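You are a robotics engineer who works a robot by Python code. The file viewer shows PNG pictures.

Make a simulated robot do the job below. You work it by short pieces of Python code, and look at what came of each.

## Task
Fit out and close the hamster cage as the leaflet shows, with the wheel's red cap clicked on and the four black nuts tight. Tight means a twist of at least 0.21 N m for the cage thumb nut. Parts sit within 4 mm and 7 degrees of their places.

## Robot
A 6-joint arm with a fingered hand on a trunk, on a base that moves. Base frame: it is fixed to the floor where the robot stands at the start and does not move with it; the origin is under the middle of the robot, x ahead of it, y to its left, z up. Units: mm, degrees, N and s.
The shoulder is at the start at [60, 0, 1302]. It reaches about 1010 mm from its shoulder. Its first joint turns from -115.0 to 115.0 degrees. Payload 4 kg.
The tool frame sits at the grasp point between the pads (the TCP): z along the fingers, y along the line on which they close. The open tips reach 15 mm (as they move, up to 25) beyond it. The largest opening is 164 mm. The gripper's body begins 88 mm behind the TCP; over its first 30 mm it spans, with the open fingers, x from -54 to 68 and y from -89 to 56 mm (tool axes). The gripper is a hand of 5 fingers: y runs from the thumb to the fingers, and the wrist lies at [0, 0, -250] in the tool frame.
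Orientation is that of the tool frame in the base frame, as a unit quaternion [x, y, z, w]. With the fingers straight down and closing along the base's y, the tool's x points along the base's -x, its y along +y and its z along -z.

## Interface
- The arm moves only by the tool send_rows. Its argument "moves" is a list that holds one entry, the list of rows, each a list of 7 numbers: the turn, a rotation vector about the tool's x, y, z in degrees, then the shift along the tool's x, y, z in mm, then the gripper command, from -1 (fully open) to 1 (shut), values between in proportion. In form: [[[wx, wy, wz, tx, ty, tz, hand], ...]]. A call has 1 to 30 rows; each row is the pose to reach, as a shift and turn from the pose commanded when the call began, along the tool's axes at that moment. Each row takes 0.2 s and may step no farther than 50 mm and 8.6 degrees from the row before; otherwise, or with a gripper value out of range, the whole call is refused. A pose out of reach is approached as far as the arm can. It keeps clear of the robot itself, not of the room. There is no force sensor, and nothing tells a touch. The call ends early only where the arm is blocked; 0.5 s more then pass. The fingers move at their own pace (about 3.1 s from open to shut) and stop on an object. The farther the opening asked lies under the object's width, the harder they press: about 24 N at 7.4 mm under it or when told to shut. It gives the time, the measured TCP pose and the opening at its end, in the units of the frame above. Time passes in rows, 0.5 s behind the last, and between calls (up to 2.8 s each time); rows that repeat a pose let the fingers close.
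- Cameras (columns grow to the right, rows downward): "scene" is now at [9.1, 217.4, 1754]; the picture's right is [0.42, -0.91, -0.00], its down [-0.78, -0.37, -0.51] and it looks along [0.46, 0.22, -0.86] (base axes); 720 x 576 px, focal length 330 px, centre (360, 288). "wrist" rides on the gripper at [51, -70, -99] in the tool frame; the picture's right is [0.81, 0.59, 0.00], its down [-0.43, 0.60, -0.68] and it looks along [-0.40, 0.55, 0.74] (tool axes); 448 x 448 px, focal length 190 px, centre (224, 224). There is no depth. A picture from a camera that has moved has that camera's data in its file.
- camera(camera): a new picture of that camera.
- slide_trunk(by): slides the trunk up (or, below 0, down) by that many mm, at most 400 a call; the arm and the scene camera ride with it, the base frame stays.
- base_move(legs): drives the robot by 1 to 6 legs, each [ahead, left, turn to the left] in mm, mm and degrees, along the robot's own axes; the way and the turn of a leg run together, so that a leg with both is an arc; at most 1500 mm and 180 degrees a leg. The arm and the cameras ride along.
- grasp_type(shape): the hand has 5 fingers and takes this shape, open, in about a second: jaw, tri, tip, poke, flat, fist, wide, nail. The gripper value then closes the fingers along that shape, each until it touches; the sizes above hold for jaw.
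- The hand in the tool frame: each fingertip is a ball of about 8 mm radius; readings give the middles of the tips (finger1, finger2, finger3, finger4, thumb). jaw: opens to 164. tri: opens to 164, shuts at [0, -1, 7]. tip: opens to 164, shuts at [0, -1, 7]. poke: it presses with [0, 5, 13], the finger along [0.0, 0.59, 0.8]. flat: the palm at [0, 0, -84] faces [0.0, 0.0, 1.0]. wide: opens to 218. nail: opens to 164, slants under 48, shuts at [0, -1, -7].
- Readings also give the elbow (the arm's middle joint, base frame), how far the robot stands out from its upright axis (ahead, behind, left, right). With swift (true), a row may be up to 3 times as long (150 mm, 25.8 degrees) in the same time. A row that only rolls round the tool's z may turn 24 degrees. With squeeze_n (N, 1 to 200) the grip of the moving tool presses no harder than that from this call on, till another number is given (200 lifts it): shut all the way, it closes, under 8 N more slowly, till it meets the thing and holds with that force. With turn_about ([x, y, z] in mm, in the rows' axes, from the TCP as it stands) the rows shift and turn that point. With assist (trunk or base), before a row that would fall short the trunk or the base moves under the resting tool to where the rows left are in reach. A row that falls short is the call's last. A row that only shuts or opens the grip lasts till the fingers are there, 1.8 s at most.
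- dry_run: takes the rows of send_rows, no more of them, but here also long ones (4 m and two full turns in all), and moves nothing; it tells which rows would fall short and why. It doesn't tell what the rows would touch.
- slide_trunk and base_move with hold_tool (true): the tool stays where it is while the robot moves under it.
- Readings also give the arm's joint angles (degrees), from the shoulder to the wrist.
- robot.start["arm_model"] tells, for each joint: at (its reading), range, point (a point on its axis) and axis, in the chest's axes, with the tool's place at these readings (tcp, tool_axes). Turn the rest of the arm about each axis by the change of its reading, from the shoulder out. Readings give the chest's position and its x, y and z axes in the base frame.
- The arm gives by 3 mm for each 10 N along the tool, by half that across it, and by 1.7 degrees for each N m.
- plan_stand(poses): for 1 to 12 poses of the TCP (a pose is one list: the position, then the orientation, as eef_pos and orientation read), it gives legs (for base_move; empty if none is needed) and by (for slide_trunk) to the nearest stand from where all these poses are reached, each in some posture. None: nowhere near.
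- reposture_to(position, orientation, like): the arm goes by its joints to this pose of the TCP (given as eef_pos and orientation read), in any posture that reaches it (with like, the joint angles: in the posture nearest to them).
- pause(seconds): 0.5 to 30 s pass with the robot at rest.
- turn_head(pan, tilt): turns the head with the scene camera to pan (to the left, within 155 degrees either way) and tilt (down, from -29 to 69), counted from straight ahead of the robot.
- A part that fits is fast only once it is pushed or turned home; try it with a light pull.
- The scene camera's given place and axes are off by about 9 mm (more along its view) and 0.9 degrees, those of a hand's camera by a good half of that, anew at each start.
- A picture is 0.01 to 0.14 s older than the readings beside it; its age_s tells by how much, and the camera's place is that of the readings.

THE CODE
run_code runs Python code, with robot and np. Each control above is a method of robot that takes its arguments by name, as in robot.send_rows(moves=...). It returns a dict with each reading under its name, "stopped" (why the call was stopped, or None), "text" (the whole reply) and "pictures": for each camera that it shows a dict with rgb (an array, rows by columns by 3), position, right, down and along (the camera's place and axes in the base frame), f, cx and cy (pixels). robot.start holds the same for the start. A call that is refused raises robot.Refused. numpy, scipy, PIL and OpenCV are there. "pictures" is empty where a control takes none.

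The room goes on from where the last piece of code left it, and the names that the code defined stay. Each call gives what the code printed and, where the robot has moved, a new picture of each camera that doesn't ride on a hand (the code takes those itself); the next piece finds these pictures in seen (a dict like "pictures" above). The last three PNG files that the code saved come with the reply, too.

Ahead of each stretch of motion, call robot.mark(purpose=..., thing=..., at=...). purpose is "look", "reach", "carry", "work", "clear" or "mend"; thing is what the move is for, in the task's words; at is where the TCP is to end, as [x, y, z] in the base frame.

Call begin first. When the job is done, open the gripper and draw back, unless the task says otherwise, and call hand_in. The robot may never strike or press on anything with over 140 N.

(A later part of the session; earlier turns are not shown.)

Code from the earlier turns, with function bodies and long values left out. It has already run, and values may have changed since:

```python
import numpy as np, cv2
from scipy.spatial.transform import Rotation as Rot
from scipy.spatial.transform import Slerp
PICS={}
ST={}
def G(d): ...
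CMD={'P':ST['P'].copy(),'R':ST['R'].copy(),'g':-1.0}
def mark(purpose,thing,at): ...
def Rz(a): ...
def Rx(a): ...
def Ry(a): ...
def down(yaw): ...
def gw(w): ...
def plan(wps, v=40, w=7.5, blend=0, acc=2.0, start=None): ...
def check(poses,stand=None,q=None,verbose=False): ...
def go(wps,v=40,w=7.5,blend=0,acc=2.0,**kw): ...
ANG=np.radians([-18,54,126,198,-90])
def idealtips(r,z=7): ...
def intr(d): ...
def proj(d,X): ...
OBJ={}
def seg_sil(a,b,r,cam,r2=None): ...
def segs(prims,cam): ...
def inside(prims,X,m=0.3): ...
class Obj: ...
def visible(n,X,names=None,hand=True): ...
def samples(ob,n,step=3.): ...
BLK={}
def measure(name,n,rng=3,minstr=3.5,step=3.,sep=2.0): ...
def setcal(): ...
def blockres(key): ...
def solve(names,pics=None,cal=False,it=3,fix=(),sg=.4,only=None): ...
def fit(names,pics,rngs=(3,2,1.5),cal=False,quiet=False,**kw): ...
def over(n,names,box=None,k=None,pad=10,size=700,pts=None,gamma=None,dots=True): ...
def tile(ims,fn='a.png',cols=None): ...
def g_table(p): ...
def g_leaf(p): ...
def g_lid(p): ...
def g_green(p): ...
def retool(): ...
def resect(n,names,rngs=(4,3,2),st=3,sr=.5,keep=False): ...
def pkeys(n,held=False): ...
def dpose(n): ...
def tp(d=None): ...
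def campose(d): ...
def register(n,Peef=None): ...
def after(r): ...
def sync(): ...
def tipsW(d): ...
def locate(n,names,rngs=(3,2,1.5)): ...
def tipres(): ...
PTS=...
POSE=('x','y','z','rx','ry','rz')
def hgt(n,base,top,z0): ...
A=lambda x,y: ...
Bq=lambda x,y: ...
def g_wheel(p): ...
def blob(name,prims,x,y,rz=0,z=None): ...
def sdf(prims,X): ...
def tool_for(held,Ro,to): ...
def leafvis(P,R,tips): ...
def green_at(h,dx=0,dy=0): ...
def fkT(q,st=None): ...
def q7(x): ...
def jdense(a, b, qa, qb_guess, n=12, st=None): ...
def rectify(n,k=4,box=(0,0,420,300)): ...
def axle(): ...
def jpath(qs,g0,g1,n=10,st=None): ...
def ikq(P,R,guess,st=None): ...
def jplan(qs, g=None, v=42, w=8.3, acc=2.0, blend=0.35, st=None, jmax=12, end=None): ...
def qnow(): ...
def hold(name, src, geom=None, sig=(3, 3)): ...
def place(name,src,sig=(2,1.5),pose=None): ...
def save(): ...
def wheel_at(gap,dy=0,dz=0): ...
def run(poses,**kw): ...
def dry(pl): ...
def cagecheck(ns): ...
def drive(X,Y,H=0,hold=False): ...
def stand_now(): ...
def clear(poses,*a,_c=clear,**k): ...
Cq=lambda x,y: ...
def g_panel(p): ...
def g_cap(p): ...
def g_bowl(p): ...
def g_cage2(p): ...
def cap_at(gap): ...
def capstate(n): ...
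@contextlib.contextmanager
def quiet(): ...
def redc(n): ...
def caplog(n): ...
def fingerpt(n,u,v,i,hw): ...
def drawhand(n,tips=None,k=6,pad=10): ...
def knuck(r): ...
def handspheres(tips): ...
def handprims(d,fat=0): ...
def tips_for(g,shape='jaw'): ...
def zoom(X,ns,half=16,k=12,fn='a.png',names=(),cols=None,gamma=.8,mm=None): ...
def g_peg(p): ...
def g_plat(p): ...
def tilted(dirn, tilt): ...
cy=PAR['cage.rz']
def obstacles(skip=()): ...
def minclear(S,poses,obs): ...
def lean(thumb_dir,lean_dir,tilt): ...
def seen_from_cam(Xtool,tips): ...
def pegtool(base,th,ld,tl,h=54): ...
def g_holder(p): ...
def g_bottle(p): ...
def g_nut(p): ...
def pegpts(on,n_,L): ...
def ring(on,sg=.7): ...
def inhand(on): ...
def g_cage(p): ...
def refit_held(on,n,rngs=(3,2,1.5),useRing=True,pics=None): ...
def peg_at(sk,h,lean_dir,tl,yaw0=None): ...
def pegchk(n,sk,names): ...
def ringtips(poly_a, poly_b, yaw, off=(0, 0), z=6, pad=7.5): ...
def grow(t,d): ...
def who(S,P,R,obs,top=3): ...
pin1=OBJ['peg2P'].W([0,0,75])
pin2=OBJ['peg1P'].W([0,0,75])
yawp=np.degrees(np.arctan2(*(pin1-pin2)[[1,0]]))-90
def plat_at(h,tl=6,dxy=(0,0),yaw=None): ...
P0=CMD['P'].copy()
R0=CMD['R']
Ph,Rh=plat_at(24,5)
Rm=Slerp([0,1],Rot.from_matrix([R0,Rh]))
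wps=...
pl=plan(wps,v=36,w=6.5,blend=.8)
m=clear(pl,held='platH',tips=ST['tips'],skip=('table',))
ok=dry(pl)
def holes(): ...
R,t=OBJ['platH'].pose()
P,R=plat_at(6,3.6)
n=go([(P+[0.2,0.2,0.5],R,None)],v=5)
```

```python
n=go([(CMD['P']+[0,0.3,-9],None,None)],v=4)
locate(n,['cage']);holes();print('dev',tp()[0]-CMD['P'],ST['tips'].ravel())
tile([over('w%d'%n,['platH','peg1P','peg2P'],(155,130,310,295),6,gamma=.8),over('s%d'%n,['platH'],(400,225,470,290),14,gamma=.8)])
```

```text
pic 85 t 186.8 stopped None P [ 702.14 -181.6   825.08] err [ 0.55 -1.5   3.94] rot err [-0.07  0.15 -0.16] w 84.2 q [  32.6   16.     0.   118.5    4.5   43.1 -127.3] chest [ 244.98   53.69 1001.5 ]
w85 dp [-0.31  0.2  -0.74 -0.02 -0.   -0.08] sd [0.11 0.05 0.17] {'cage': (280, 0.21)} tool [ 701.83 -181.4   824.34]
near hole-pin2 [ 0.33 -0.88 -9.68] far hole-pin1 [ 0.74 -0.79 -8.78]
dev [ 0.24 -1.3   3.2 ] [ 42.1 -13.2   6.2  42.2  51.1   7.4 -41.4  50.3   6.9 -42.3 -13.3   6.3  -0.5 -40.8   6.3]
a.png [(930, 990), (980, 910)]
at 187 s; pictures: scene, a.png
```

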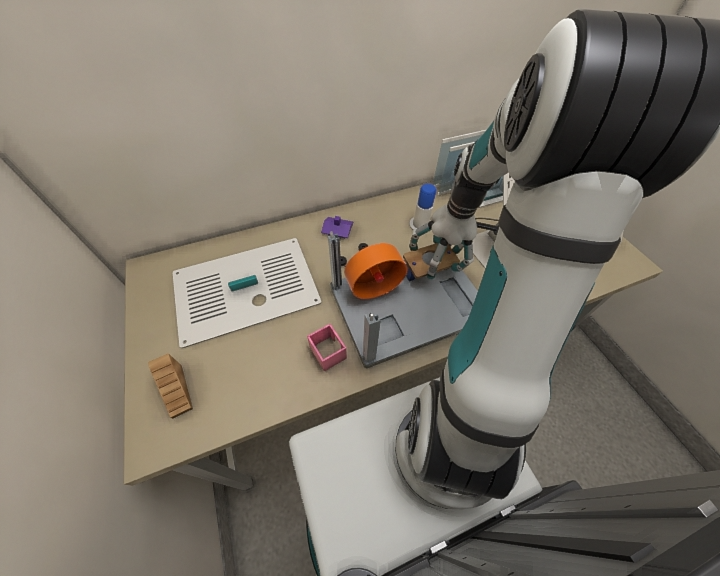

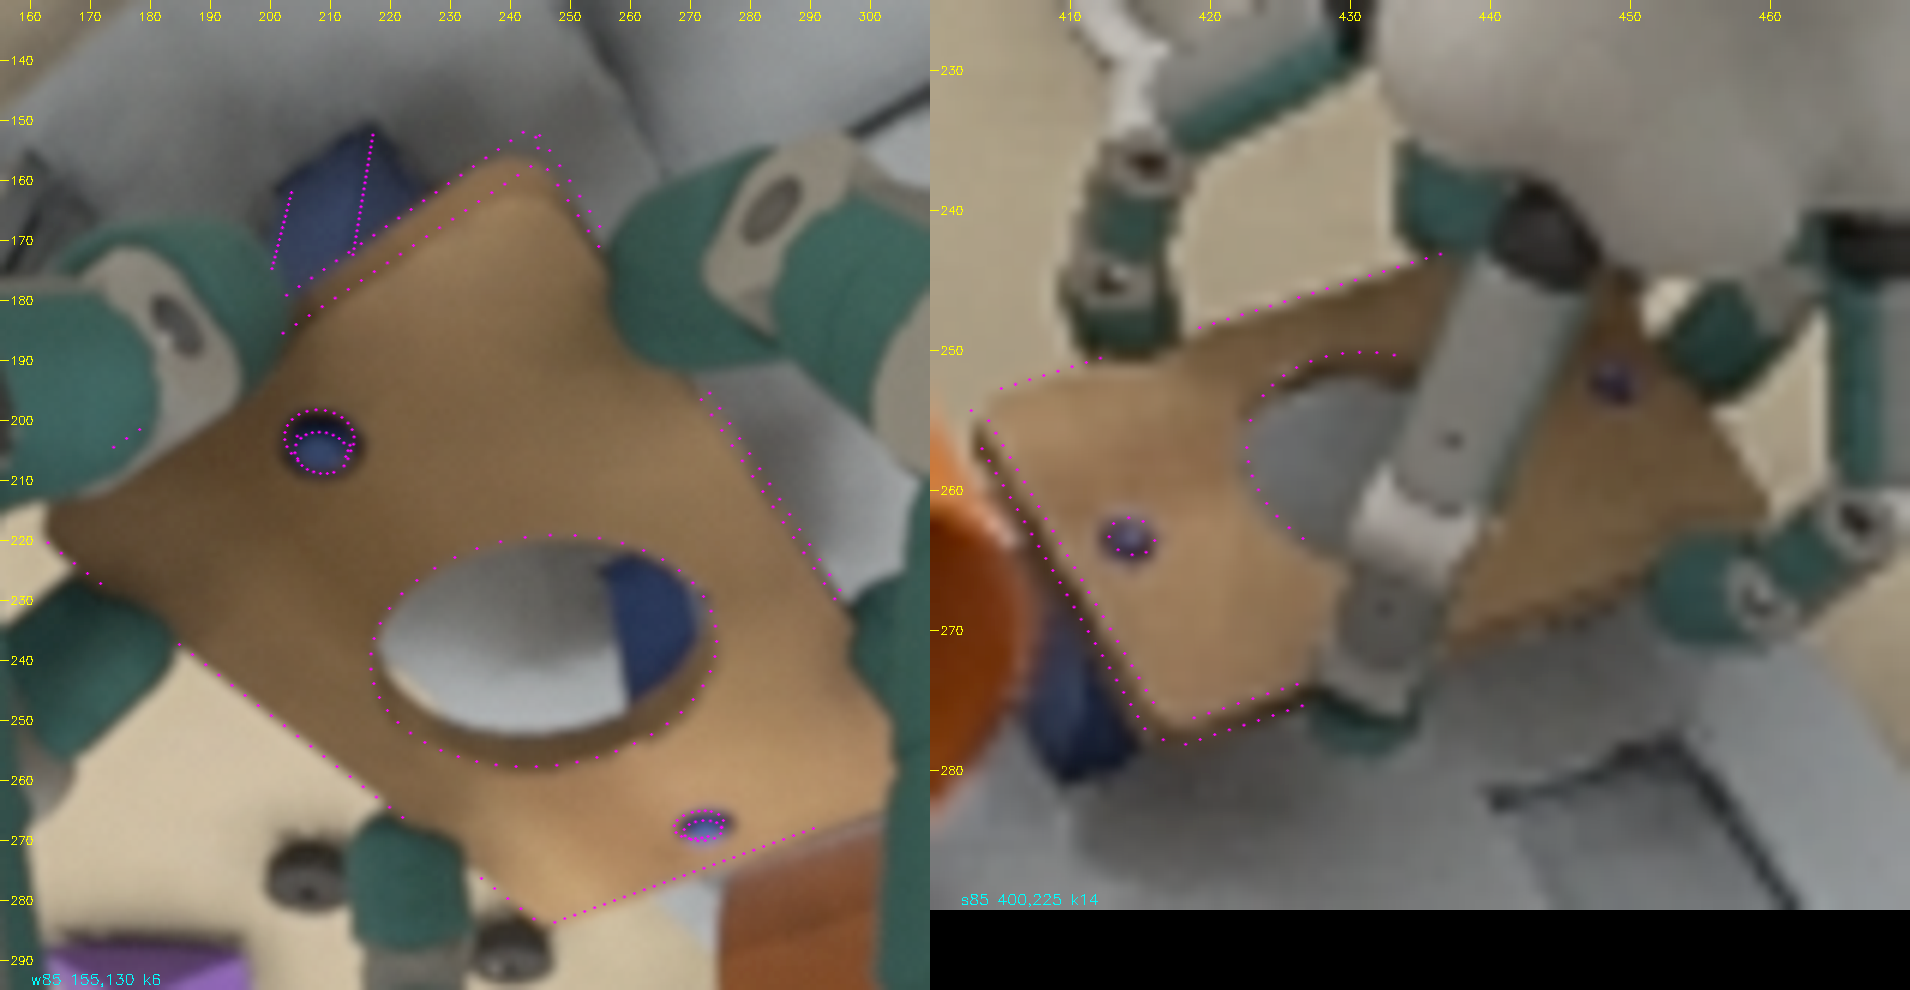

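```python
def bestpics(X,top=8,margin=20):
    out=[]
    for k in PICS:
        try:
            c,Rr=campose(G(k));u=proj(k,X);d=(X-c)@Rr[:,2];H,W=G(k)['rgb'].shape[:2]
            if d>0 and margin<u[0]<W-margin and margin<u[1]<H-margin: out.append((round(float(G(k)['f']/d),2),k,np.round(u).tolist(),np.round(c).tolist()))
        except Exception as e: pass
    return sorted(out)[::-1][:top]
Xr=np.array([617,481,770.])
for b in bestpics(Xr,40): print(b)
print(OBJ['rampB'].geom(None),OBJ['rampB'].pose())
```

```text
(0.79, 'w19', [166.0, 320.0], [602.0, 217.0, 866.0])
(0.78, 'w20', [166.0, 321.0], [602.0, 217.0, 867.0])
(0.67, 'w21', [174.0, 279.0], [601.0, 218.0, 926.0])
(0.62, 'w18', [178.0, 267.0], [600.0, 217.0, 952.0])
(0.56, 'w17', [182.0, 244.0], [599.0, 217.0, 1001.0])
(0.54, 'w10', [383.0, 414.0], [605.0, -90.0, 871.0])
(0.53, 'w14', [356.0, 419.0], [618.0, -92.0, 818.0])
(0.53, 'w13', [358.0, 419.0], [618.0, -93.0, 822.0])
(0.53, 'w12', [366.0, 418.0], [618.0, -93.0, 835.0])
(0.53, 'w11', [374.0, 416.0], [617.0, -92.0, 851.0])
(0.52, 'w15', [355.0, 419.0], [617.0, -93.0, 817.0])
(0.49, 'w26', [336.0, 405.0], [596.0, -96.0, 816.0])
(0.49, 'w25', [334.0, 402.0], [592.0, -96.0, 816.0])
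(0.49, 's85', [170.0, 386.0], [272.0, 209.0, 1438.0])
(0.49, 's84', [170.0, 386.0], [273.0, 209.0, 1438.0])
(0.49, 's83', [170.0, 387.0], [273.0, 209.0, 1438.0])
(0.49, 's82', [170.0, 386.0], [275.0, 209.0, 1438.0])
(0.49, 's81', [170.0, 386.0], [274.0, 209.0, 1438.0])
(0.49, 's80', [170.0, 387.0], [275.0, 209.0, 1438.0])
(0.49, 's79', [170.0, 386.0], [274.0, 209.0, 1438.0])
(0.49, 's78', [170.0, 387.0], [273.0, 209.0, 1438.0])
(0.49, 's77', [170.0, 386.0], [273.0, 209.0, 1438.0])
(0.49, 's76', [170.0, 386.0], [273.0, 209.0, 1438.0])
(0.49, 's75', [170.0, 387.0], [274.0, 209.0, 1438.0])
(0.49, 's74', [171.0, 386.0], [274.0, 211.0, 1438.0])
(0.49, 's73', [171.0, 386.0], [274.0, 211.0, 1438.0])
(0.49, 's72', [171.0, 386.0], [274.0, 211.0, 1438.0])
(0.49, 's71', [170.0, 386.0], [272.0, 209.0, 1438.0])
(0.49, 's70', [170.0, 386.0], [272.0, 209.0, 1438.0])
(0.49, 's69', [170.0, 386.0], [272.0, 208.0, 1438.0])
(0.49, 's68', [170.0, 386.0], [273.0, 209.0, 1438.0])
(0.49, 's67', [170.0, 386.0], [273.0, 209.0, 1438.0])
(0.49, 's66', [170.0, 386.0], [273.0, 209.0, 1438.0])
(0.49, 's65', [170.0, 386.0], [273.0, 209.0, 1438.0])
(0.49, 's64', [170.0, 386.0], [273.0, 209.0, 1438.0])
(0.49, 's63', [170.0, 386.0], [273.0, 209.0, 1438.0])
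(0.49, 's62', [170.0, 386.0], [273.0, 209.0, 1438.0])
(0.49, 's61', [170.0, 386.0], [273.0, 209.0, 1438.0])
(0.48, 'w53', [331.0, 392.0], [577.0, -95.0, 813.0])
(0.48, 'w46', [332.0, 392.0], [578.0, -96.0, 814.0])
[('sbox', (-55, -21, 0), (55, 21, 72))] (array([[ 0.99, -0.14,  0.  ],
       [ 0.14,  0.99,  0.  ],
       [ 0.  ,  0.  ,  1.  ]]), array([617.  , 481.  , 739.43]))
at 187 s; pictures: none, as the robot has not moved
```

```python
zoom(Xr,['w19','w21','w17','s85','s0','s20'],half=50,k=6,mm=85,cols=3)
```

```text
a.png [(536, 532), (565, 565), (564, 570), (581, 588), (550, 550), (553, 546)]
at 187 s; pictures: a.png
```

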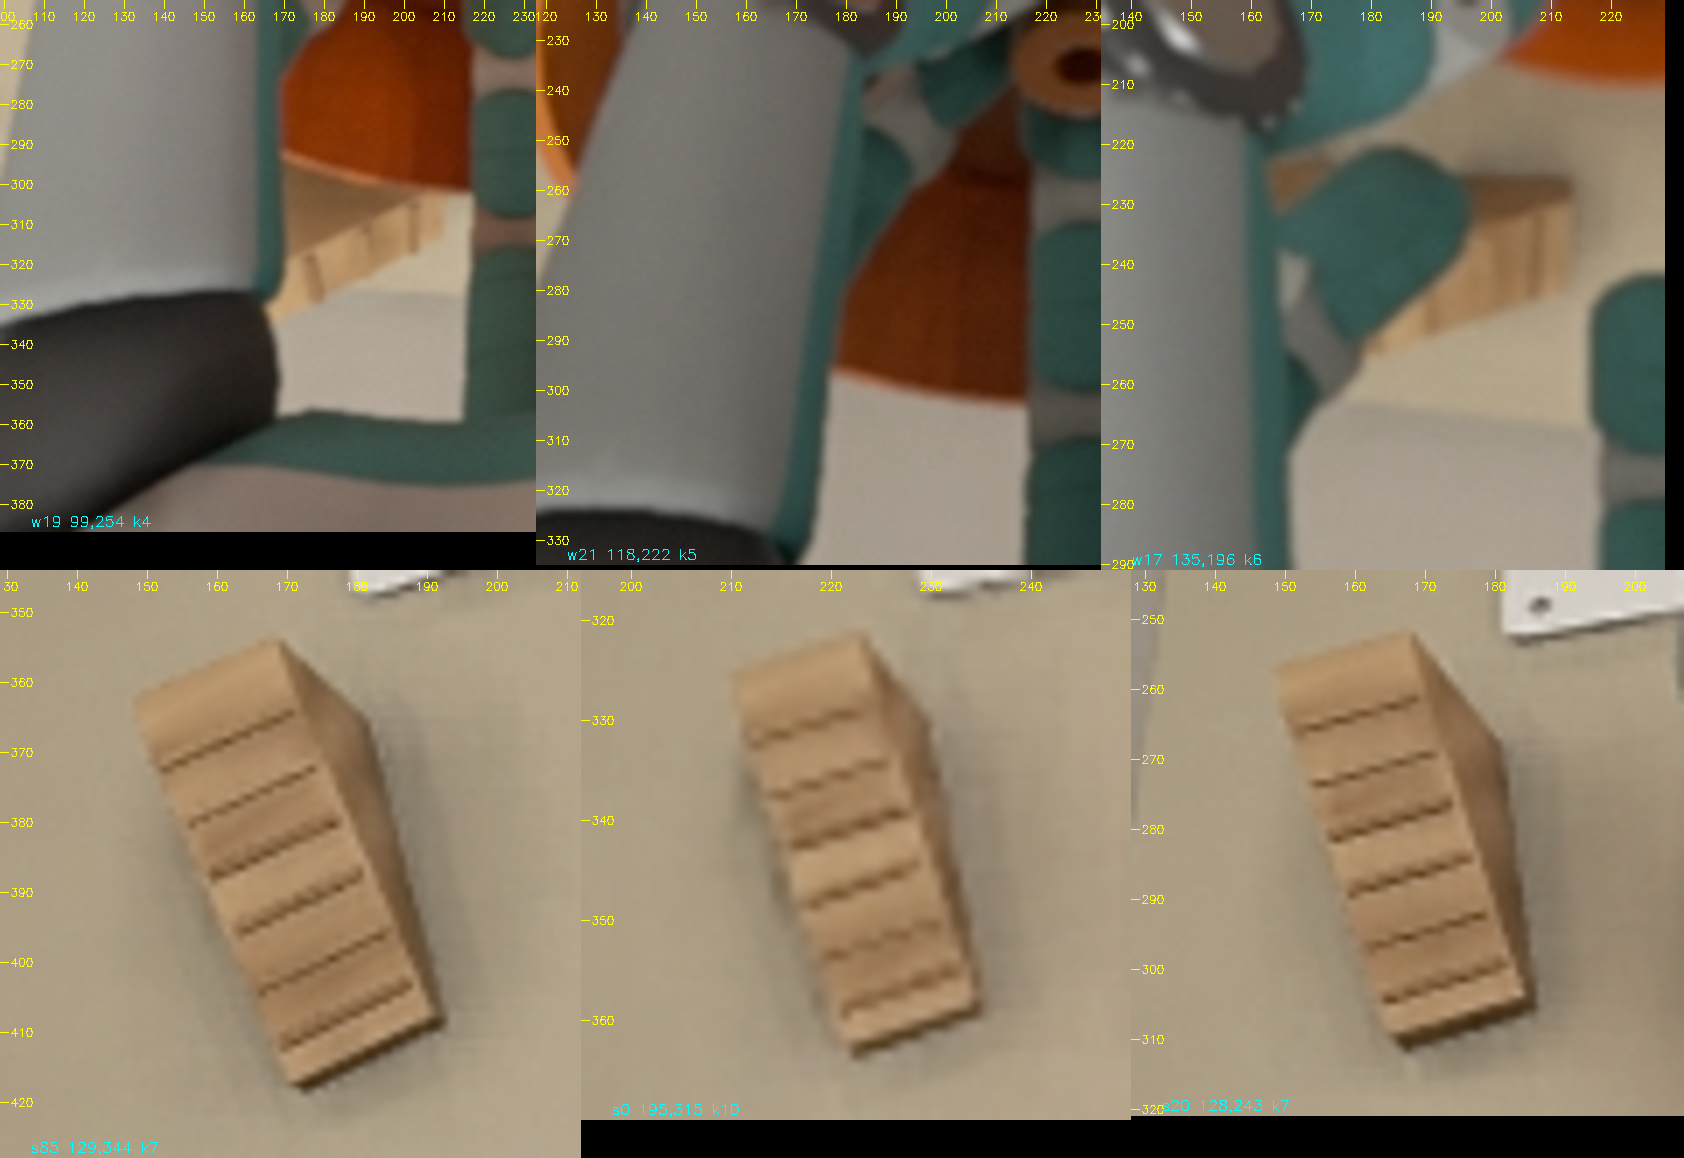

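```python
_segs0,_inside0,_sdf0=segs,inside,sdf
def _poly2(pf,Q):
    pf=np.array(pf,float);a=pf;b=np.roll(pf,-1,0);e=b-a;nrm=np.c_[e[:,1],-e[:,0]];nrm/=np.linalg.norm(nrm,axis=1)[:,None]
    if ((pf.mean(0)-a)*nrm).sum(1).max()>0: nrm=-nrm
    return a,e,nrm,((Q[...,None,:]-a)*nrm).sum(-1).max(-1)
def segs(prims,cam):
    S=_segs0(prims,cam);E=[]
    for p in prims:
        if p[0]=='prism':
            pf=p[1]
            for i,(x,z) in enumerate(pf):
                x2,z2=pf[(i+1)%len(pf)];E+=[((x,p[2],z),(x,p[3],z)),((x,p[2],z),(x2,p[2],z2)),((x,p[3],z),(x2,p[3],z2))]
    return np.vstack([S,np.array(E,float).reshape(-1,2,3)])
def inside(prims,X,m=.3):
    o=_inside0(prims,X,m)
    for p in prims:
        if p[0] in('prism','sprism'): o|=(_poly2(p[1],X[...,[0,2]])[3]<-m)&(X[...,1]>p[2]+m)&(X[...,1]<p[3]-m)
    return o
def sdf(prims,X):
    D=_sdf0(prims,X)
    for p in prims:
        if p[0] in('prism','sprism'):
            Q=X[:,[0,2]];a,e,nrm,s=_poly2(p[1],Q);t=np.clip(((Q[:,None]-a)*e).sum(-1)/(e*e).sum(1),0,1);d=np.linalg.norm(Q[:,None]-a-t[...,None]*e,axis=-1).min(1)
            q=np.c_[np.where(s<0,s,d),np.abs(X[:,1]-(p[2]+p[3])/2)-(p[3]-p[2])/2]
            D=np.minimum(D,np.linalg.norm(np.maximum(q,0),axis=1)+np.minimum(q.max(1),0))
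    return D
def rampgeom(p): return [('prism',[(-p.a,0),(p.a,0),(p.a,p.h),(p.a-p.f,p.h),(-p.a,p.h0)],-p.b,p.b)]
OBJ['rampB'].pics='off' if False else [-2,-1]
Obj('ramp',rampgeom,dict(x=(617,8),y=(481,8),z='table.z',rz=(8,5),a=(53,4),b=(19,3),h=(62,10),f=(6,6),h0=(7,4)),pics=[0,999])
for n_,L in (('s85',[((1,1,2),148,362.5),((1,-1,2),168.5,353.5),((1,-1,0),182,366),((-1,-1,0),192.3,409.3),((-1,1,0),172.3,418.7)]),('s20',[((1,1,2),148.5,257),((1,-1,2),168,251.5),((1,-1,0),181,268),((-1,-1,0),185.7,305.7),((-1,1,0),167,311.7)]),('s0',[((1,1,2),210,325),((1,-1,2),223,321),((-1,-1,0),235,359.5),((-1,1,0),222.3,363.7)])):
    for (a,b,c),u,v in L: PTS.append(('ramp',lambda p,a=a,b=b,c=c:np.array([a*p.a,b*p.b,[0,p.h0,p.h][c]]),n_,u,v,.8))
sd=solve(['ramp'],fix=('table.z',));OBJ['ramp'].show(sd)
fit(['ramp'],['s85','s20','s0','w17','w19','w18'],(2,1.5),fix=('table.z',))
zoom(Xr,['w19','w18','w17','s85','s0','s20'],half=50,k=6,mm=85,cols=3,names=['ramp'])
```

```text
ramp {'x': '616.25+-0.75', 'y': '480.06+-0.58', 'z': np.float64(740.1), 'rz': '7.48+-0.53', 'a': '52.96+-0.76', 'b': '19.68+-0.45', 'h': '63.65+-1.92', 'f': '6.00+-6.00', 'h0': '7.00+-4.00'}
ramp {'x': '615.50+-0.24', 'y': '479.37+-0.15', 'z': np.float64(740.1), 'rz': '8.01+-0.18', 'a': '53.11+-0.27', 'b': '19.93+-0.10', 'h': '65.89+-0.63', 'f': '4.91+-1.00', 'h0': '11.21+-0.26'}
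ramp     {'s85': (83, 0.16), 's20': (78, 0.17), 's0': (54, 0.14), 'w17': (34, 0.14), 'w19': (29, 0.3), 'w18': (42, 0.14)}
a.png [(536, 532), (530, 525), (564, 570), (581, 588), (550, 550), (553, 546)]
at 187 s; pictures: a.png
```

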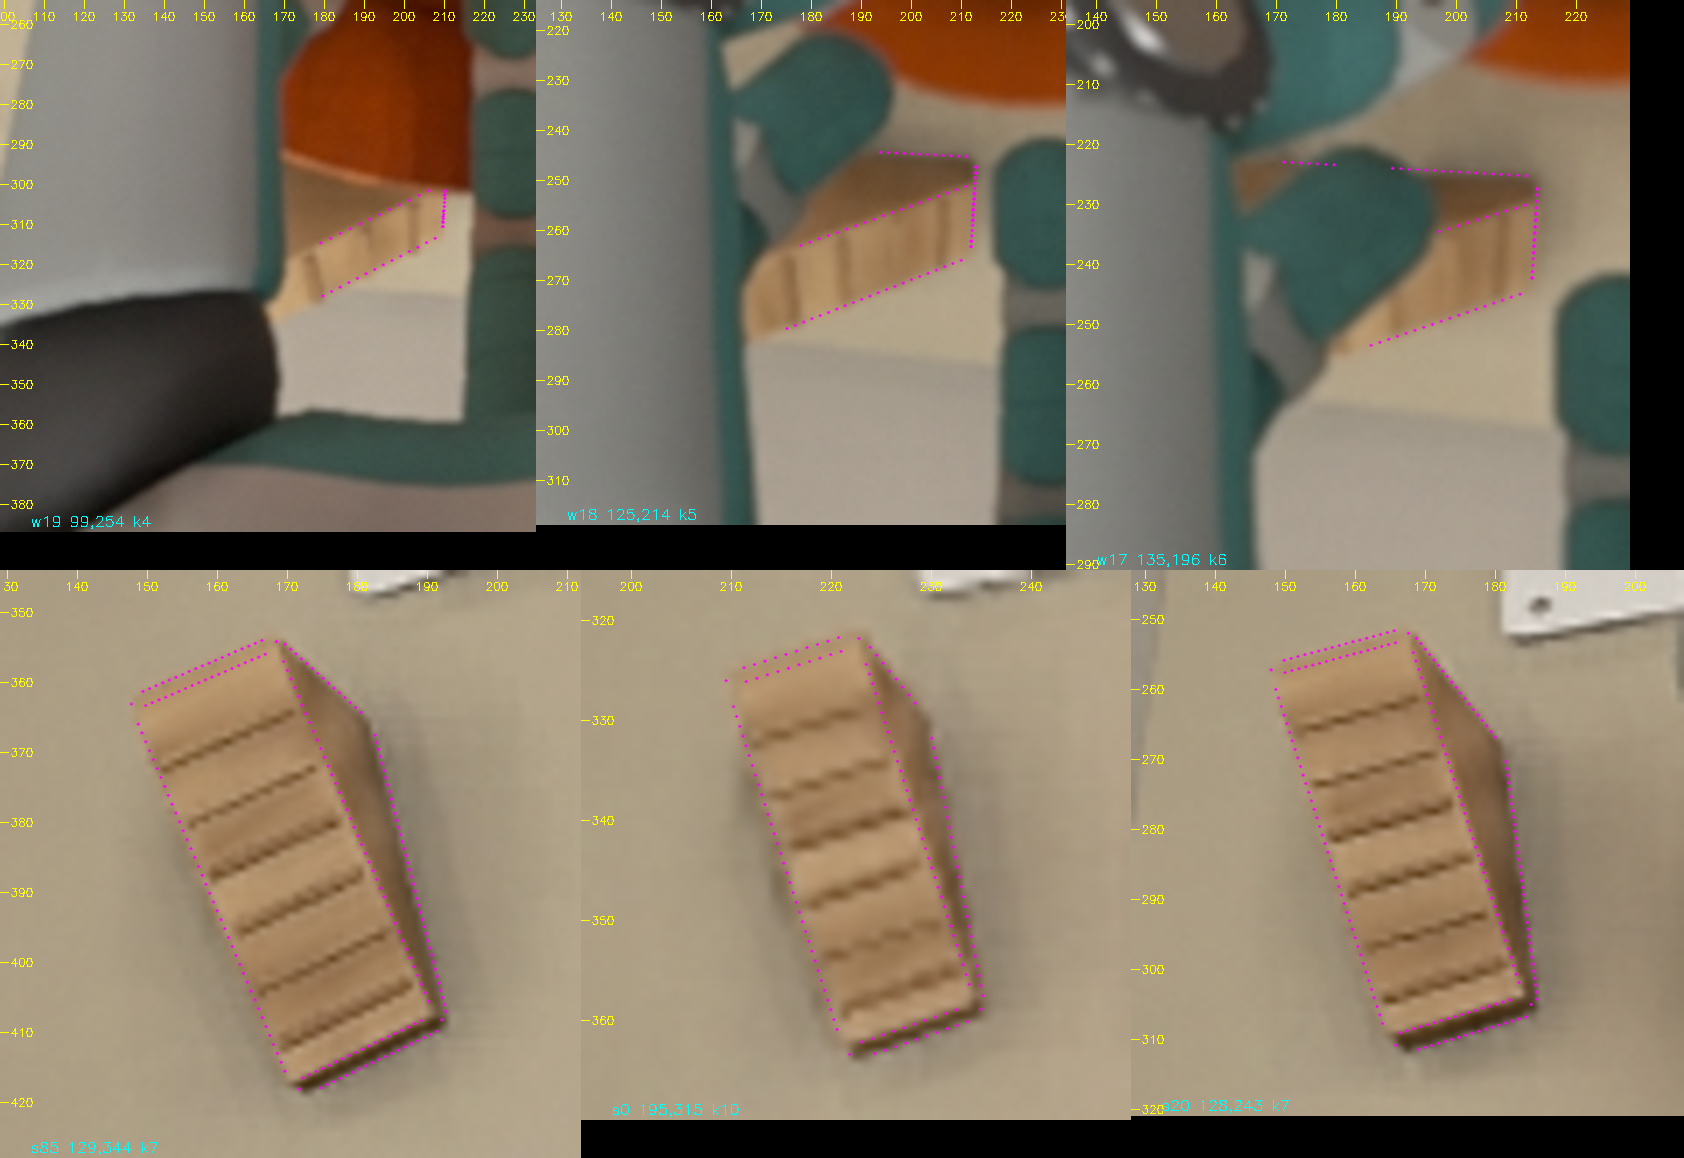

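```python
pp_=place('platP','platH',pose=(Rz(yawp+180),np.array([*((pin1+pin2)[:2]/2),809.9])))
OBJ['platH'].pics=[82,85];OBJ['platP'].pics=[86,999]
rc=OBJ['cage'].W([-37.2,-115,0]);rc[2]=761.5-7;print(rc,OBJ['cage'].geom(OBJ['cage'].p()))
obs=obstacles(skip=('table','plat'))
def ramp_tool(c,z0,pitch,roll,side=1,yaw=0):
    # in ramp frame; side=+1: thumb on +y side. pitch>0: wrist toward the low end; roll>0: wrist toward +y
    R=Rx(-roll)@Ry(-pitch)@down(-90*side+yaw);return np.array([c,0,z0])-R[:,2]*6,R
def tritips(P,R,half=20,pad=7.5,extra=0):
    t=idealtips(118,-12)
    for i in (1,2,4):
        e=np.array([np.cos(ANG[i]),np.sin(ANG[i]),0]);d=R@e;o=P+R[:,2]*6;r=(np.sign(d[1])*(half+pad)-o[1])/d[1];t[i]=e*(r+extra)+[0,0,6]
    return t
res=[]
for side in (1,-1):
 for c in (0,6,12,18,24):
  for z0 in (28,33,38,43):
   for pitch in (0,5,10,15,20,25):
    for roll in (0,6,12):
      P,R=ramp_tool(c,z0,pitch,roll,side);t=tritips(P,R);W_=t@R.T+P;ct=W_[[1,2,4]]
      marg=min((np.minimum(39.6+.54*ct[:,0],66)-ct[:,2]).min()*.88,(53-ct[:,0]).min())
      if marg<4.5 or W_[:,2].min()<12 or ct[:,2].min()<17: continue
      Rc_=Rz(cy);m=min(minclear(handspheres(t),[(Rc_@P+rc,Rc_@R)],obs),minclear(handspheres(tritips(P,R,extra=6)),[(Rc_@P+rc,Rc_@R)],obs))
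      res.append((round(m,1),side,c,z0,pitch,roll,round(marg,1)))
res.sort(reverse=True)
for r in res[:14]:
    P,R=ramp_tool(*r[2:6],r[1]);print(r,who(handspheres(tritips(P,R,extra=6)),Rz(cy)@P+rc,Rz(cy)@R,obs,3))
```

```text
64(-156.78393578409654), 0), (np.float64(118.926351703629), np.float64(156.78393578409654), 0)), ('line', (np.float64(-106.926351703629), np.float64(168.78393578409654), 0), (np.float64(106.926351703629), np.float64(168.78393578409654), 0)), ('line', (np.float64(-118.926351703629), np.float64(-156.78393578409654), np.float64(-21.378867606629)), (np.float64(-118.926351703629), np.float64(156.78393578409654), np.float64(-21.378867606629))), ('line', (np.float64(-106.926351703629), np.float64(-168.78393578409654), np.float64(-21.378867606629)), (np.float64(106.926351703629), np.float64(-168.78393578409654), np.float64(-21.378867606629))), ('line', (np.float64(118.926351703629), np.float64(-156.78393578409654), np.float64(-21.378867606629)), (np.float64(118.926351703629), np.float64(156.78393578409654), np.float64(-21.378867606629))), ('line', (np.float64(-106.926351703629), np.float64(168.78393578409654), np.float64(-21.378867606629)), (np.float64(106.926351703629), np.float64(168.78393578409654), np.float64(-21.378867606629))), ('line', (np.float64(-113.20650889358015), np.float64(-163.46206252721984), 0), (np.float64(-113.20650889358015), np.float64(-163.46206252721984), np.float64(169.1653585588884))), ('line', (np.float64(-92.02971336774226), np.float64(-163.46206252721984), 0), (np.float64(-92.02971336774226), np.float64(-163.46206252721984), np.float64(169.1653585588884))), ('line', (np.float64(-113.20650889358015), np.float64(-142.04481484680645), 0), (np.float64(-113.20650889358015), np.float64(-142.04481484680645), np.float64(169.1653585588884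))), ('line', (np.float64(-92.02971336774226), np.float64(-163.46206252721984), np.float64(169.1653585588884)), (np.float64(-113.20650889358015), np.float64(-163.46206252721984), np.float64(169.1653585588884)), (np.float64(-113.20650889358015), np.float64(-142.04481484680645), np.float64(169.1653585588884))), ('line', (np.float64(-113.20650889358015), np.float64(163.46206252721984), 0), (np.float64(-113.20650889358015), np.float64(163.46206252721984), np.float64(169.1653585588884))), ('line', (np.float64(-92.02971336774226), np.float64(163.46206252721984), 0), (np.float64(-92.02971336774226), np.float64(163.46206252721984), np.float64(169.1653585588884))), ('line', (np.float64(-113.20650889358015), np.float64(142.04481484680645), 0), (np.float64(-113.20650889358015), np.float64(142.04481484680645), np.float64(169.1653585588884))), ('line', (np.float64(-92.02971336774226), np.float64(163.46206252721984), np.float64(169.1653585588884)), (np.float64(-113.20650889358015), np.float64(163.46206252721984), np.float64(169.1653585588884)), (np.float64(-113.20650889358015), np.float64(142.04481484680645), np.float64(169.1653585588884))), ('line', (np.float64(113.20650889358015), np.float64(-163.46206252721984), 0), (np.float64(113.20650889358015), np.float64(-163.46206252721984), np.float64(169.1653585588884))), ('line', (np.float64(92.02971336774226), np.float64(-163.46206252721984), 0), (np.float64(92.02971336774226), np.float64(-163.46206252721984), np.float64(169.1653585588884))), ('line', (np.float64(113.20650889358015), np.float64(-142.04481484680645), 0), (np.float64(113.20650889358015), np.float64(-142.04481484680645), np.float64(169.1653585588884))), ('line', (np.float64(92.02971336774226), np.float64(-163.46206252721984), np.float64(169.1653585588884)), (np.float64(113.20650889358015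), np.float64(-163.46206252721984), np.float64(169.1653585588884)), (np.float64(113.20650889358015), np.float64(-142.04481484680645), np.float64(169.1653585588884))), ('line', (np.float64(113.20650889358015), np.float64(163.46206252721984), 0), (np.float64(113.20650889358015), np.float64(163.46206252721984), np.float64(169.1653585588884))), ('line', (np.float64(92.02971336774226), np.float64(163.46206252721984), 0), (np.float64(92.02971336774226), np.float64(163.46206252721984), np.float64(169.1653585588884))), ('line', (np.float64(113.20650889358015), np.float64(142.04481484680645), 0), (np.float64(113.20650889358015), np.float64(142.04481484680645), np.float64(169.1653585588884))), ('line', (np.float64(92.02971336774226), np.float64(163.46206252721984), np.float64(169.1653585588884)), (np.float64(113.20650889358015), np.float64(163.46206252721984), np.float64(169.1653585588884)), (np.float64(113.20650889358015), np.float64(142.04481484680645), np.float64(169.1653585588884))), ('rect', np.float64(47.85929973382205), np.float64(-40.23616179251096), np.float64(66.85929973382204), np.float64(-21.236161792510963), 0), ('rect', np.float64(47.85929973382205), np.float64(-138.42733089396518), np.float64(66.85929973382204), np.float64(-119.42733089396518), 0), ('rect', np.float64(-92.34859804710892), np.float64(-136.5880551366506), np.float64(17.94558433952706), np.float64(-93.43636144986709), 0), ('rect', np.float64(-86.5731268002606), np.float64(57.88191291543421), np.float64(-25.756997631602864), np.float64(126.9536201508715), 0), ('box', (np.float64(74.24456786538667), np.float64(59.330867356965555), 0), (np.float64(95.82245358077762), np.float64(90.9575500731083), np.float64(11.537126029167824))), ('sbox', (np.float64(-113.20650889358015), np.float64(-163.46206252721984),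 0), (np.float64(-92.02971336774226), np.float64(-150.04481484680645), np.float64(169.1653585588884))), ('sbox', (np.float64(-113.20650889358015), np.float64(-163.46206252721984), 0), (np.float64(-100.02971336774226), np.float64(-142.04481484680645), np.float64(169.1653585588884))), ('sbox', (np.float64(-113.20650889358015), np.float64(150.04481484680645), 0), (np.float64(-92.02971336774226), np.float64(163.46206252721984), np.float64(169.1653585588884))), ('sbox', (np.float64(-113.20650889358015), np.float64(142.04481484680645), 0), (np.float64(-100.02971336774226), np.float64(163.46206252721984), np.float64(169.1653585588884))), ('sbox', (np.float64(92.02971336774226), np.float64(-163.46206252721984), 0), (np.float64(113.20650889358015), np.float64(-150.04481484680645), np.float64(169.1653585588884))), ('sbox', (np.float64(100.02971336774226), np.float64(-163.46206252721984), 0), (np.float64(113.20650889358015), np.float64(-142.04481484680645), np.float64(169.1653585588884))), ('sbox', (np.float64(92.02971336774226), np.float64(150.04481484680645), 0), (np.float64(113.20650889358015), np.float64(163.46206252721984), np.float64(169.1653585588884))), ('sbox', (np.float64(100.02971336774226), np.float64(142.04481484680645), 0), (np.float64(113.20650889358015), np.float64(163.46206252721984), np.float64(169.1653585588884)))]
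(4.4, 1, 24, 33, 15, 6, np.float64(9.2)) [(('platP', 0), 4.4), (('platP', 1), 5.0), (('cage', 3), 5.7)]
(4.4, 1, 18, 33, 15, 6, np.float64(7.3)) [(('platP', 0), 4.4), (('cage', 5), 6.5), (('platP', 1), 9.1)]
(4.2, 1, 24, 38, 10, 0, np.float64(6.5)) [(('platP', 0), 4.2), (('platP', 1), 5.9), (('cage', 5), 11.0)]
(3.8, 1, 24, 38, 15, 6, np.float64(5.7)) [(('platP', 1), 3.8), (('platP', 0), 9.4), (('cage', 3), 9.7)]
(2.0, 1, 24, 38, 15, 0, np.float64(8.2)) [(('cage', 5), 2.0), (('platP', 1), 5.6), (('cage', 3), 13.1)]
(2.0, 1, 24, 33, 15, 0, np.float64(9.7)) [(('cage', 5), 2.0), (('platP', 1), 7.2), (('platP', 0), 8.5)]
(2.0, 1, 24, 28, 15, 0, np.float64(9.7)) [(('cage', 5), 2.0), (('platP', 0), 3.5), (('cage', 3), 4.9)]
(1.3, 1, 24, 38, 20, 6, np.float64(7.5)) [(('cage', 3), 1.3), (('cage', 5), 3.2), (('platP', 1), 4.0)]
(0.3, 1, 18, 38, 20, 6, np.float64(4.6)) [(('cage', 5), 0.3), (('cage', 12), 5.8), (('cage', 3), 6.6)]
(-0.3, 1, 24, 33, 15, 12, np.float64(7.6)) [(('platP', 0), -0.3), (('platP', 1), 2.7), (('cage', 3), 3.2)]
(-0.3, 1, 18, 33, 15, 12, np.float64(4.8)) [(('platP', 0), -0.3), (('platP', 1), 7.4), (('cage', 3), 8.5)]
(-0.6, 1, 24, 28, 15, 6, np.float64(9.2)) [(('platP', 0), -0.6), (('cage', 3), 2.5), (('platP', 1), 6.2)]
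(-0.6, 1, 18, 28, 15, 6, np.float64(11.7)) [(('platP', 0), -0.6), (('cage', 5), 6.5), (('cage', 3), 7.9)]
(-0.6, 1, 12, 28, 15, 6, np.float64(8.8)) [(('platP', 0), -0.6), (('cage', 5), 2.5), (('cage', 12), 6.1)]
at 187 s; pictures: none, as the robot has not moved
```

```python
P1=CMD['P']+[0,0.5,3];R1=CMD['R']
pl=[(P1,R1,gw(w_)) for w_ in (80,95,110,125,138,150,150)]
pl+=plan([(P1+[-3,8,30],R1,gw(150),.6),(P1+[-8,14,110],R1,None),(P1+[-25,50,175],Rz(-15)@R1,None)],v=38,start=pl[-1],blend=.6)
m=clear(pl[5:],skip=('table','platP','plat'));ok=dry(pl)
if ok and m>2.5:
    mark('clear','platform',pl[-1][0])
    n=run(pl)
    locate(n,['cage']);locate('s%d'%n,['cage'])
    fit(['platP'],['w%d'%n,'s%d'%n],(2,1.5),only=POSE);print(OBJ['platP'].pose())
    zoom(OBJ['platP'].W([0,0,8]),['w%d'%n,'s%d'%n],half=60,k=7,mm=90,names=['platP'])
```

```text
clear: cage/palm 3.6@1, cage/k4 6.5@0, cage/f4 9.6@0, studs/palm 16.1@0, studs/k4 24.5@3.5
dry: ['every row is in reach']
pic 86 t 196.6 stopped None P [ 676.81 -132.33 1000.61] err [ 0.22 -2.73  1.47] rot err [0.08 0.11 0.01] w 151.5 q [  28.2   -4.9    0.   115.5    2.4   66.  -105.8] chest [ 245.27   53.72 1001.3 ]
w86 dp [ 0.59  0.1  -0.27 -0.03 -0.02 -0.05] sd [0.21 0.21 0.38] {'cage': (233, 0.19)} tool [ 677.4  -132.23 1000.35]
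s86 dp [ 0.49 -0.08 -0.07 -0.02 -0.01 -0.05] sd [0.54 0.49 0.62] {'cage': (222, 0.1)} tool [ 677.4  -132.23 1000.35]
platP {'x': '700.57+-0.22', 'y': '-154.78+-0.11', 'z': '810.44+-0.38', 'rx': '-0.28+-0.44', 'ry': '0.52+-0.54', 'rz': '-0.01+-0.27', 'a': np.float64(37.65), 'b': np.float64(61.87), 't': np.float64(8.08), 'r': np.float64(23.93), 'hx': np.float64(-0.32), 'h1': np.float64(48.7), 'h2': np.float64(-49.42), 'hr': np.float64(4.0)}
platP     {'w86': (161, 0.21), 's86': (79, 0.14)}
(array([[-1.  ,  0.02,  0.01],
       [-0.02, -1.  ,  0.  ],
       [ 0.01,  0.  ,  1.  ]]), array([ 700.57, -154.78,  810.44]))
a.png [(756, 762), (803, 803)]
at 197 s; pictures: scene, a.png
```

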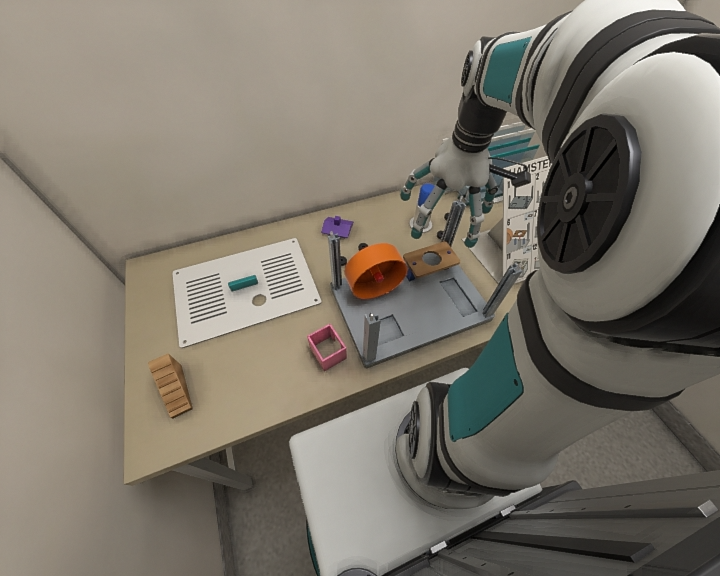

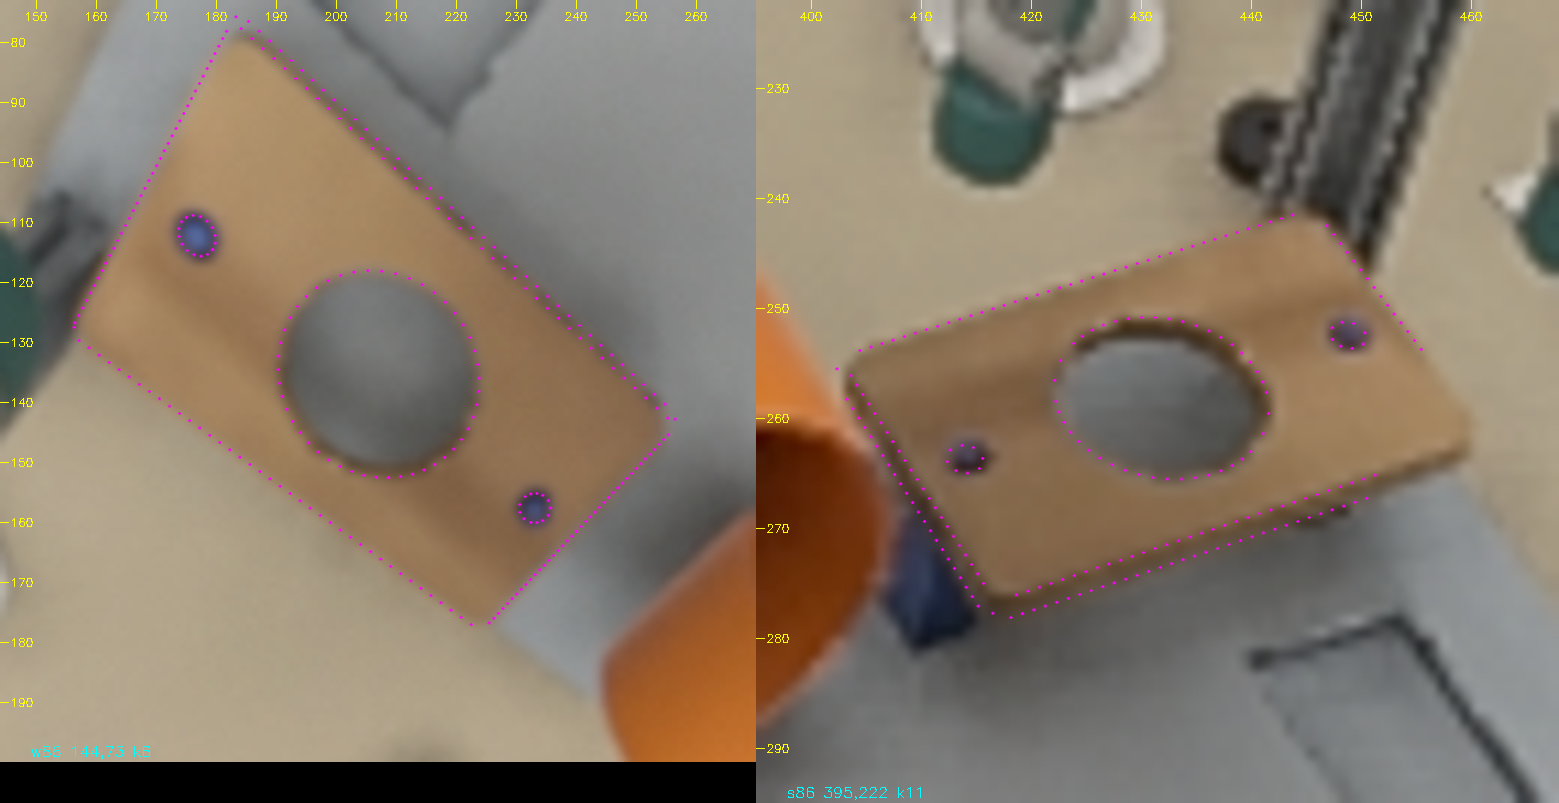

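```python
save()
Rr,tr=OBJ['ramp'].pose()
P,R=ramp_tool(20,35,13,3,1);Pg=Rr@P+tr;Rg=Rr@R
mark('reach','ramp',Pg)
def shape(s):
    r=robot.grasp_type(shape=s);CMD['g']=-1.;n=after(r);print(ST['tips']);return n
shape('tri')
print(Pg,ikq(Pg,Rg,q7([-50,20,110,0,50,0])))
Pp=Rz(cy)@P+rc;Rp=Rz(cy)@R;print(ikq(Pp,Rp,q7([40,10,120,0,50,60])))
P0=CMD['P'].copy();R0=CMD['R']
Rm=Slerp([0,1],Rot.from_matrix([R0,Rg]))
print(np.degrees((Rot.from_matrix(Rg@R0.T)).as_rotvec()))
up=-Rg[:,2]
wps=[(np.array([680,60,1010]),Rm(.3).as_matrix(),gw(130)),(np.array([650,330,980]),Rm(.8).as_matrix(),gw(95)),(Pg+[0,0,125],Rg,gw(75)),(Pg+[0,0,55],Rg,gw(72),.6)]
pl=plan(wps,v=42,w=8.3,blend=.8)
m=clear(pl,skip=('table',),shape='tri');ok=dry(pl);check(pl)
```

```text
pic 87 t 197.5 stopped None P [ 676.82 -132.44 1000.42] err [ 0.23 -2.84  1.28] rot err [0.11 0.13 0.06] w 163.6 q [  28.2   -4.9    0.   115.5    2.4   66.  -105.9] chest [ 245.27   53.72 1001.3 ]
[[ 110.8  -36.    -8.4]
 [  53.4   72.4    6.1]
 [ -53.6   72.9    7.2]
 [-109.2  -35.8   -7.2]
 [  -0.6  -90.     6.4]]
[633.92 482.27 780.94] [-57.72  29.22   0.   107.35 -18.99  38.82 153.84]
[ 41.26   7.83   0.   136.88  15.64  24.45  34.04]
[  23.44   -3.64 -156.79]
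clear: all > 25
dry: ['every row is in reach']
25 rows; max err 0.0 qmin [ -57.72  -15.02  104.32  -16.74   45.06 -102.33] qmax [ 26.55  23.76 125.71   3.71  65.82 150.83] max step 13.406208517537358 end [-57.72  23.76 106.25 -16.74  45.06 150.83]
at 197 s; pictures: scene
```

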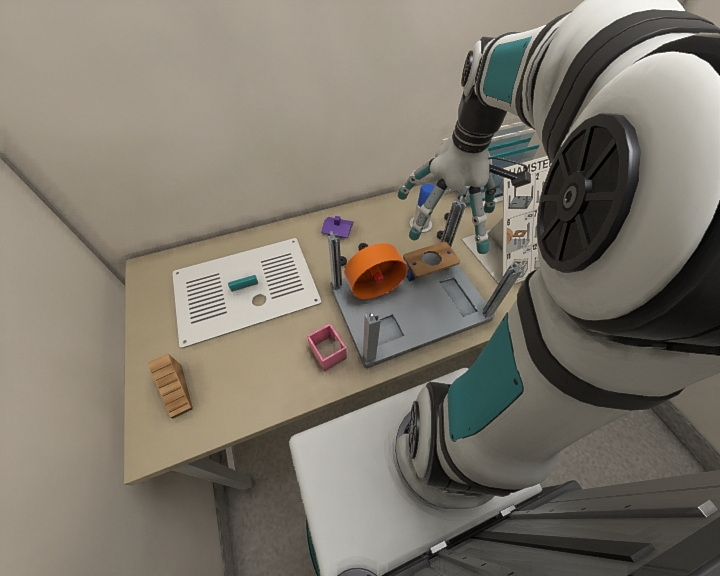

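```python
n=run(pl);print(ST['tips'])
fit(['ramp'],['s85','s20','s0','w17','w19','w18','w%d'%n,'s%d'%n],(3,2,1.5),fix=('table.z',),pp=['w%d'%n])
print(tp()[0])
tile([over('w%d'%n,['ramp'],(100,80,380,360),3,gamma=.8),over('s%d'%n,['ramp'],(90,300,250,460),5,gamma=.8)])
```

```text
pic 88 t 203.0 stopped None P [632.94 481.36 836.67] err [-0.99 -0.91  0.73] rot err [ 0.18 -0.15  0.45] w 72.0 q [-57.6  22.6   0.  107.6 -16.9  44.4 150.8] chest [ 246.17   55.31 1001.1 ]
[[ 112.6  -37.4  -10.5]
 [  25.9   34.9    6.4]
 [ -25.9   36.6    6.2]
 [-113.   -36.1  -11. ]
 [  -0.5  -43.5    6.9]]
ramp {'x': '616.45+-0.13', 'y': '479.70+-0.11', 'z': np.float64(740.1), 'rz': '8.25+-0.11', 'a': '54.09+-0.13', 'b': '19.89+-0.07', 'h': '63.16+-0.29', 'f': '11.82+-0.52', 'h0': '11.13+-0.19'}
ramp     {'s85': (85, 0.12), 's20': (76, 0.15), 's0': (53, 0.16), 'w17': (34, 0.14), 'w19': (29, 0.3), 'w18': (41, 0.16), 'w88': (78, 0.11), 's88': (39, 0.1)}
[631.82 481.32 836.56]
a.png [(840, 840), (800, 800)]
at 203 s; pictures: scene, a.png
```

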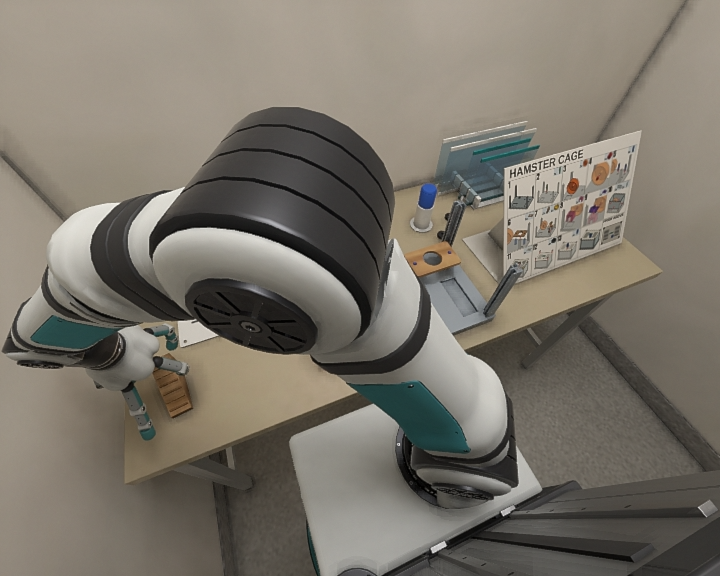

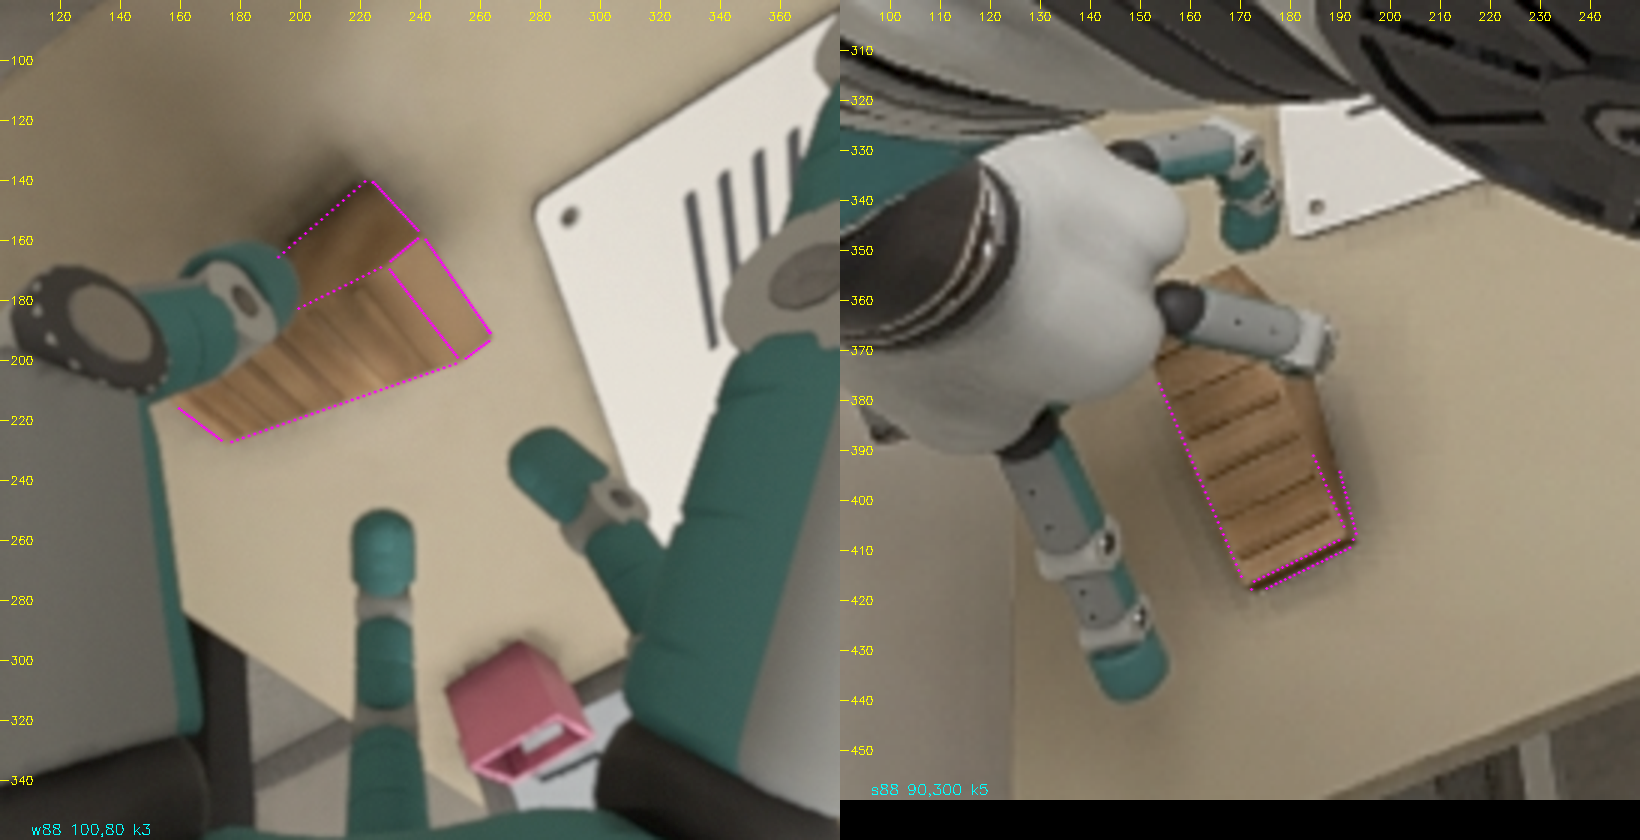

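```python
obs=obstacles(skip=('table','plat','ramp'))
def ramp_tool(c,z0,pitch,roll,side=1,yaw=0):
    R=Rx(-roll)@Ry(-pitch)@down(-90*side+yaw);return np.array([c,0,z0])-R[:,2]*6+R[:,1]*2.9,R
def tt(r):
    t=idealtips(r,6);t[[0,3]]=idealtips(118.5,-11)[[0,3]];return t
res=[]
for c in (16,20,24,28):
  for z0 in (33,36,39,42):
   for pitch in (8,10,12,14,16):
    for roll in (0,3,6):
      P,R=ramp_tool(c,z0,pitch,roll,1);t=tt(30.5);W_=t@R.T+P;ct=W_[[1,2,4]]
      marg=min((np.minimum(40.3+.54*ct[:,0],63)-ct[:,2]).min()*.88,(54-ct[:,0]).min())
      if marg<6 or W_[:,2].min()<13: continue
      Rc_=Rz(cy);m=min(minclear(handspheres(t),[(Rc_@P+rc,Rc_@R)],obs),minclear(handspheres(tt(38)),[(Rc_@P+rc,Rc_@R)],obs))
      res.append((round(m,1),c,z0,pitch,roll,round(marg,1)))
res.sort(reverse=True)
for r in res[:8]:
    P,R=ramp_tool(*r[1:5]);print(r,who(handspheres(tt(38)),Rz(cy)@P+rc,Rz(cy)@R,obs,3))
```

```text
(6.0, 24, 39, 12, 0, np.float64(7.5)) [(('cage', 5), 6.0), (('platP', 1), 7.0), (('platP', 0), 7.9)]
(5.8, 24, 36, 14, 3, np.float64(9.5)) [(('cage', 5), 5.8), (('platP', 0), 6.8), (('platP', 1), 6.8)]
(5.7, 24, 39, 14, 3, np.float64(6.8)) [(('platP', 1), 5.8), (('cage', 5), 5.8), (('platP', 0), 9.8)]
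(5.6, 24, 36, 16, 6, np.float64(8.8)) [(('platP', 1), 5.6), (('cage', 3), 5.8), (('cage', 5), 7.6)]
(5.4, 24, 39, 12, 3, np.float64(6.2)) [(('platP', 1), 5.8), (('platP', 0), 6.0), (('cage', 5), 9.0)]
(5.0, 28, 33, 14, 0, np.float64(8.6)) [(('cage', 5), 5.9), (('platP', 0), 5.9), (('platP', 1), 7.3)]
(5.0, 24, 39, 16, 6, np.float64(6.1)) [(('platP', 1), 5.0), (('cage', 5), 7.6), (('cage', 3), 8.2)]
(4.9, 24, 36, 12, 0, np.float64(10.1)) [(('platP', 0), 4.9), (('cage', 5), 6.0), (('platP', 1), 7.9)]
at 203 s; pictures: none, as the robot has not moved
```

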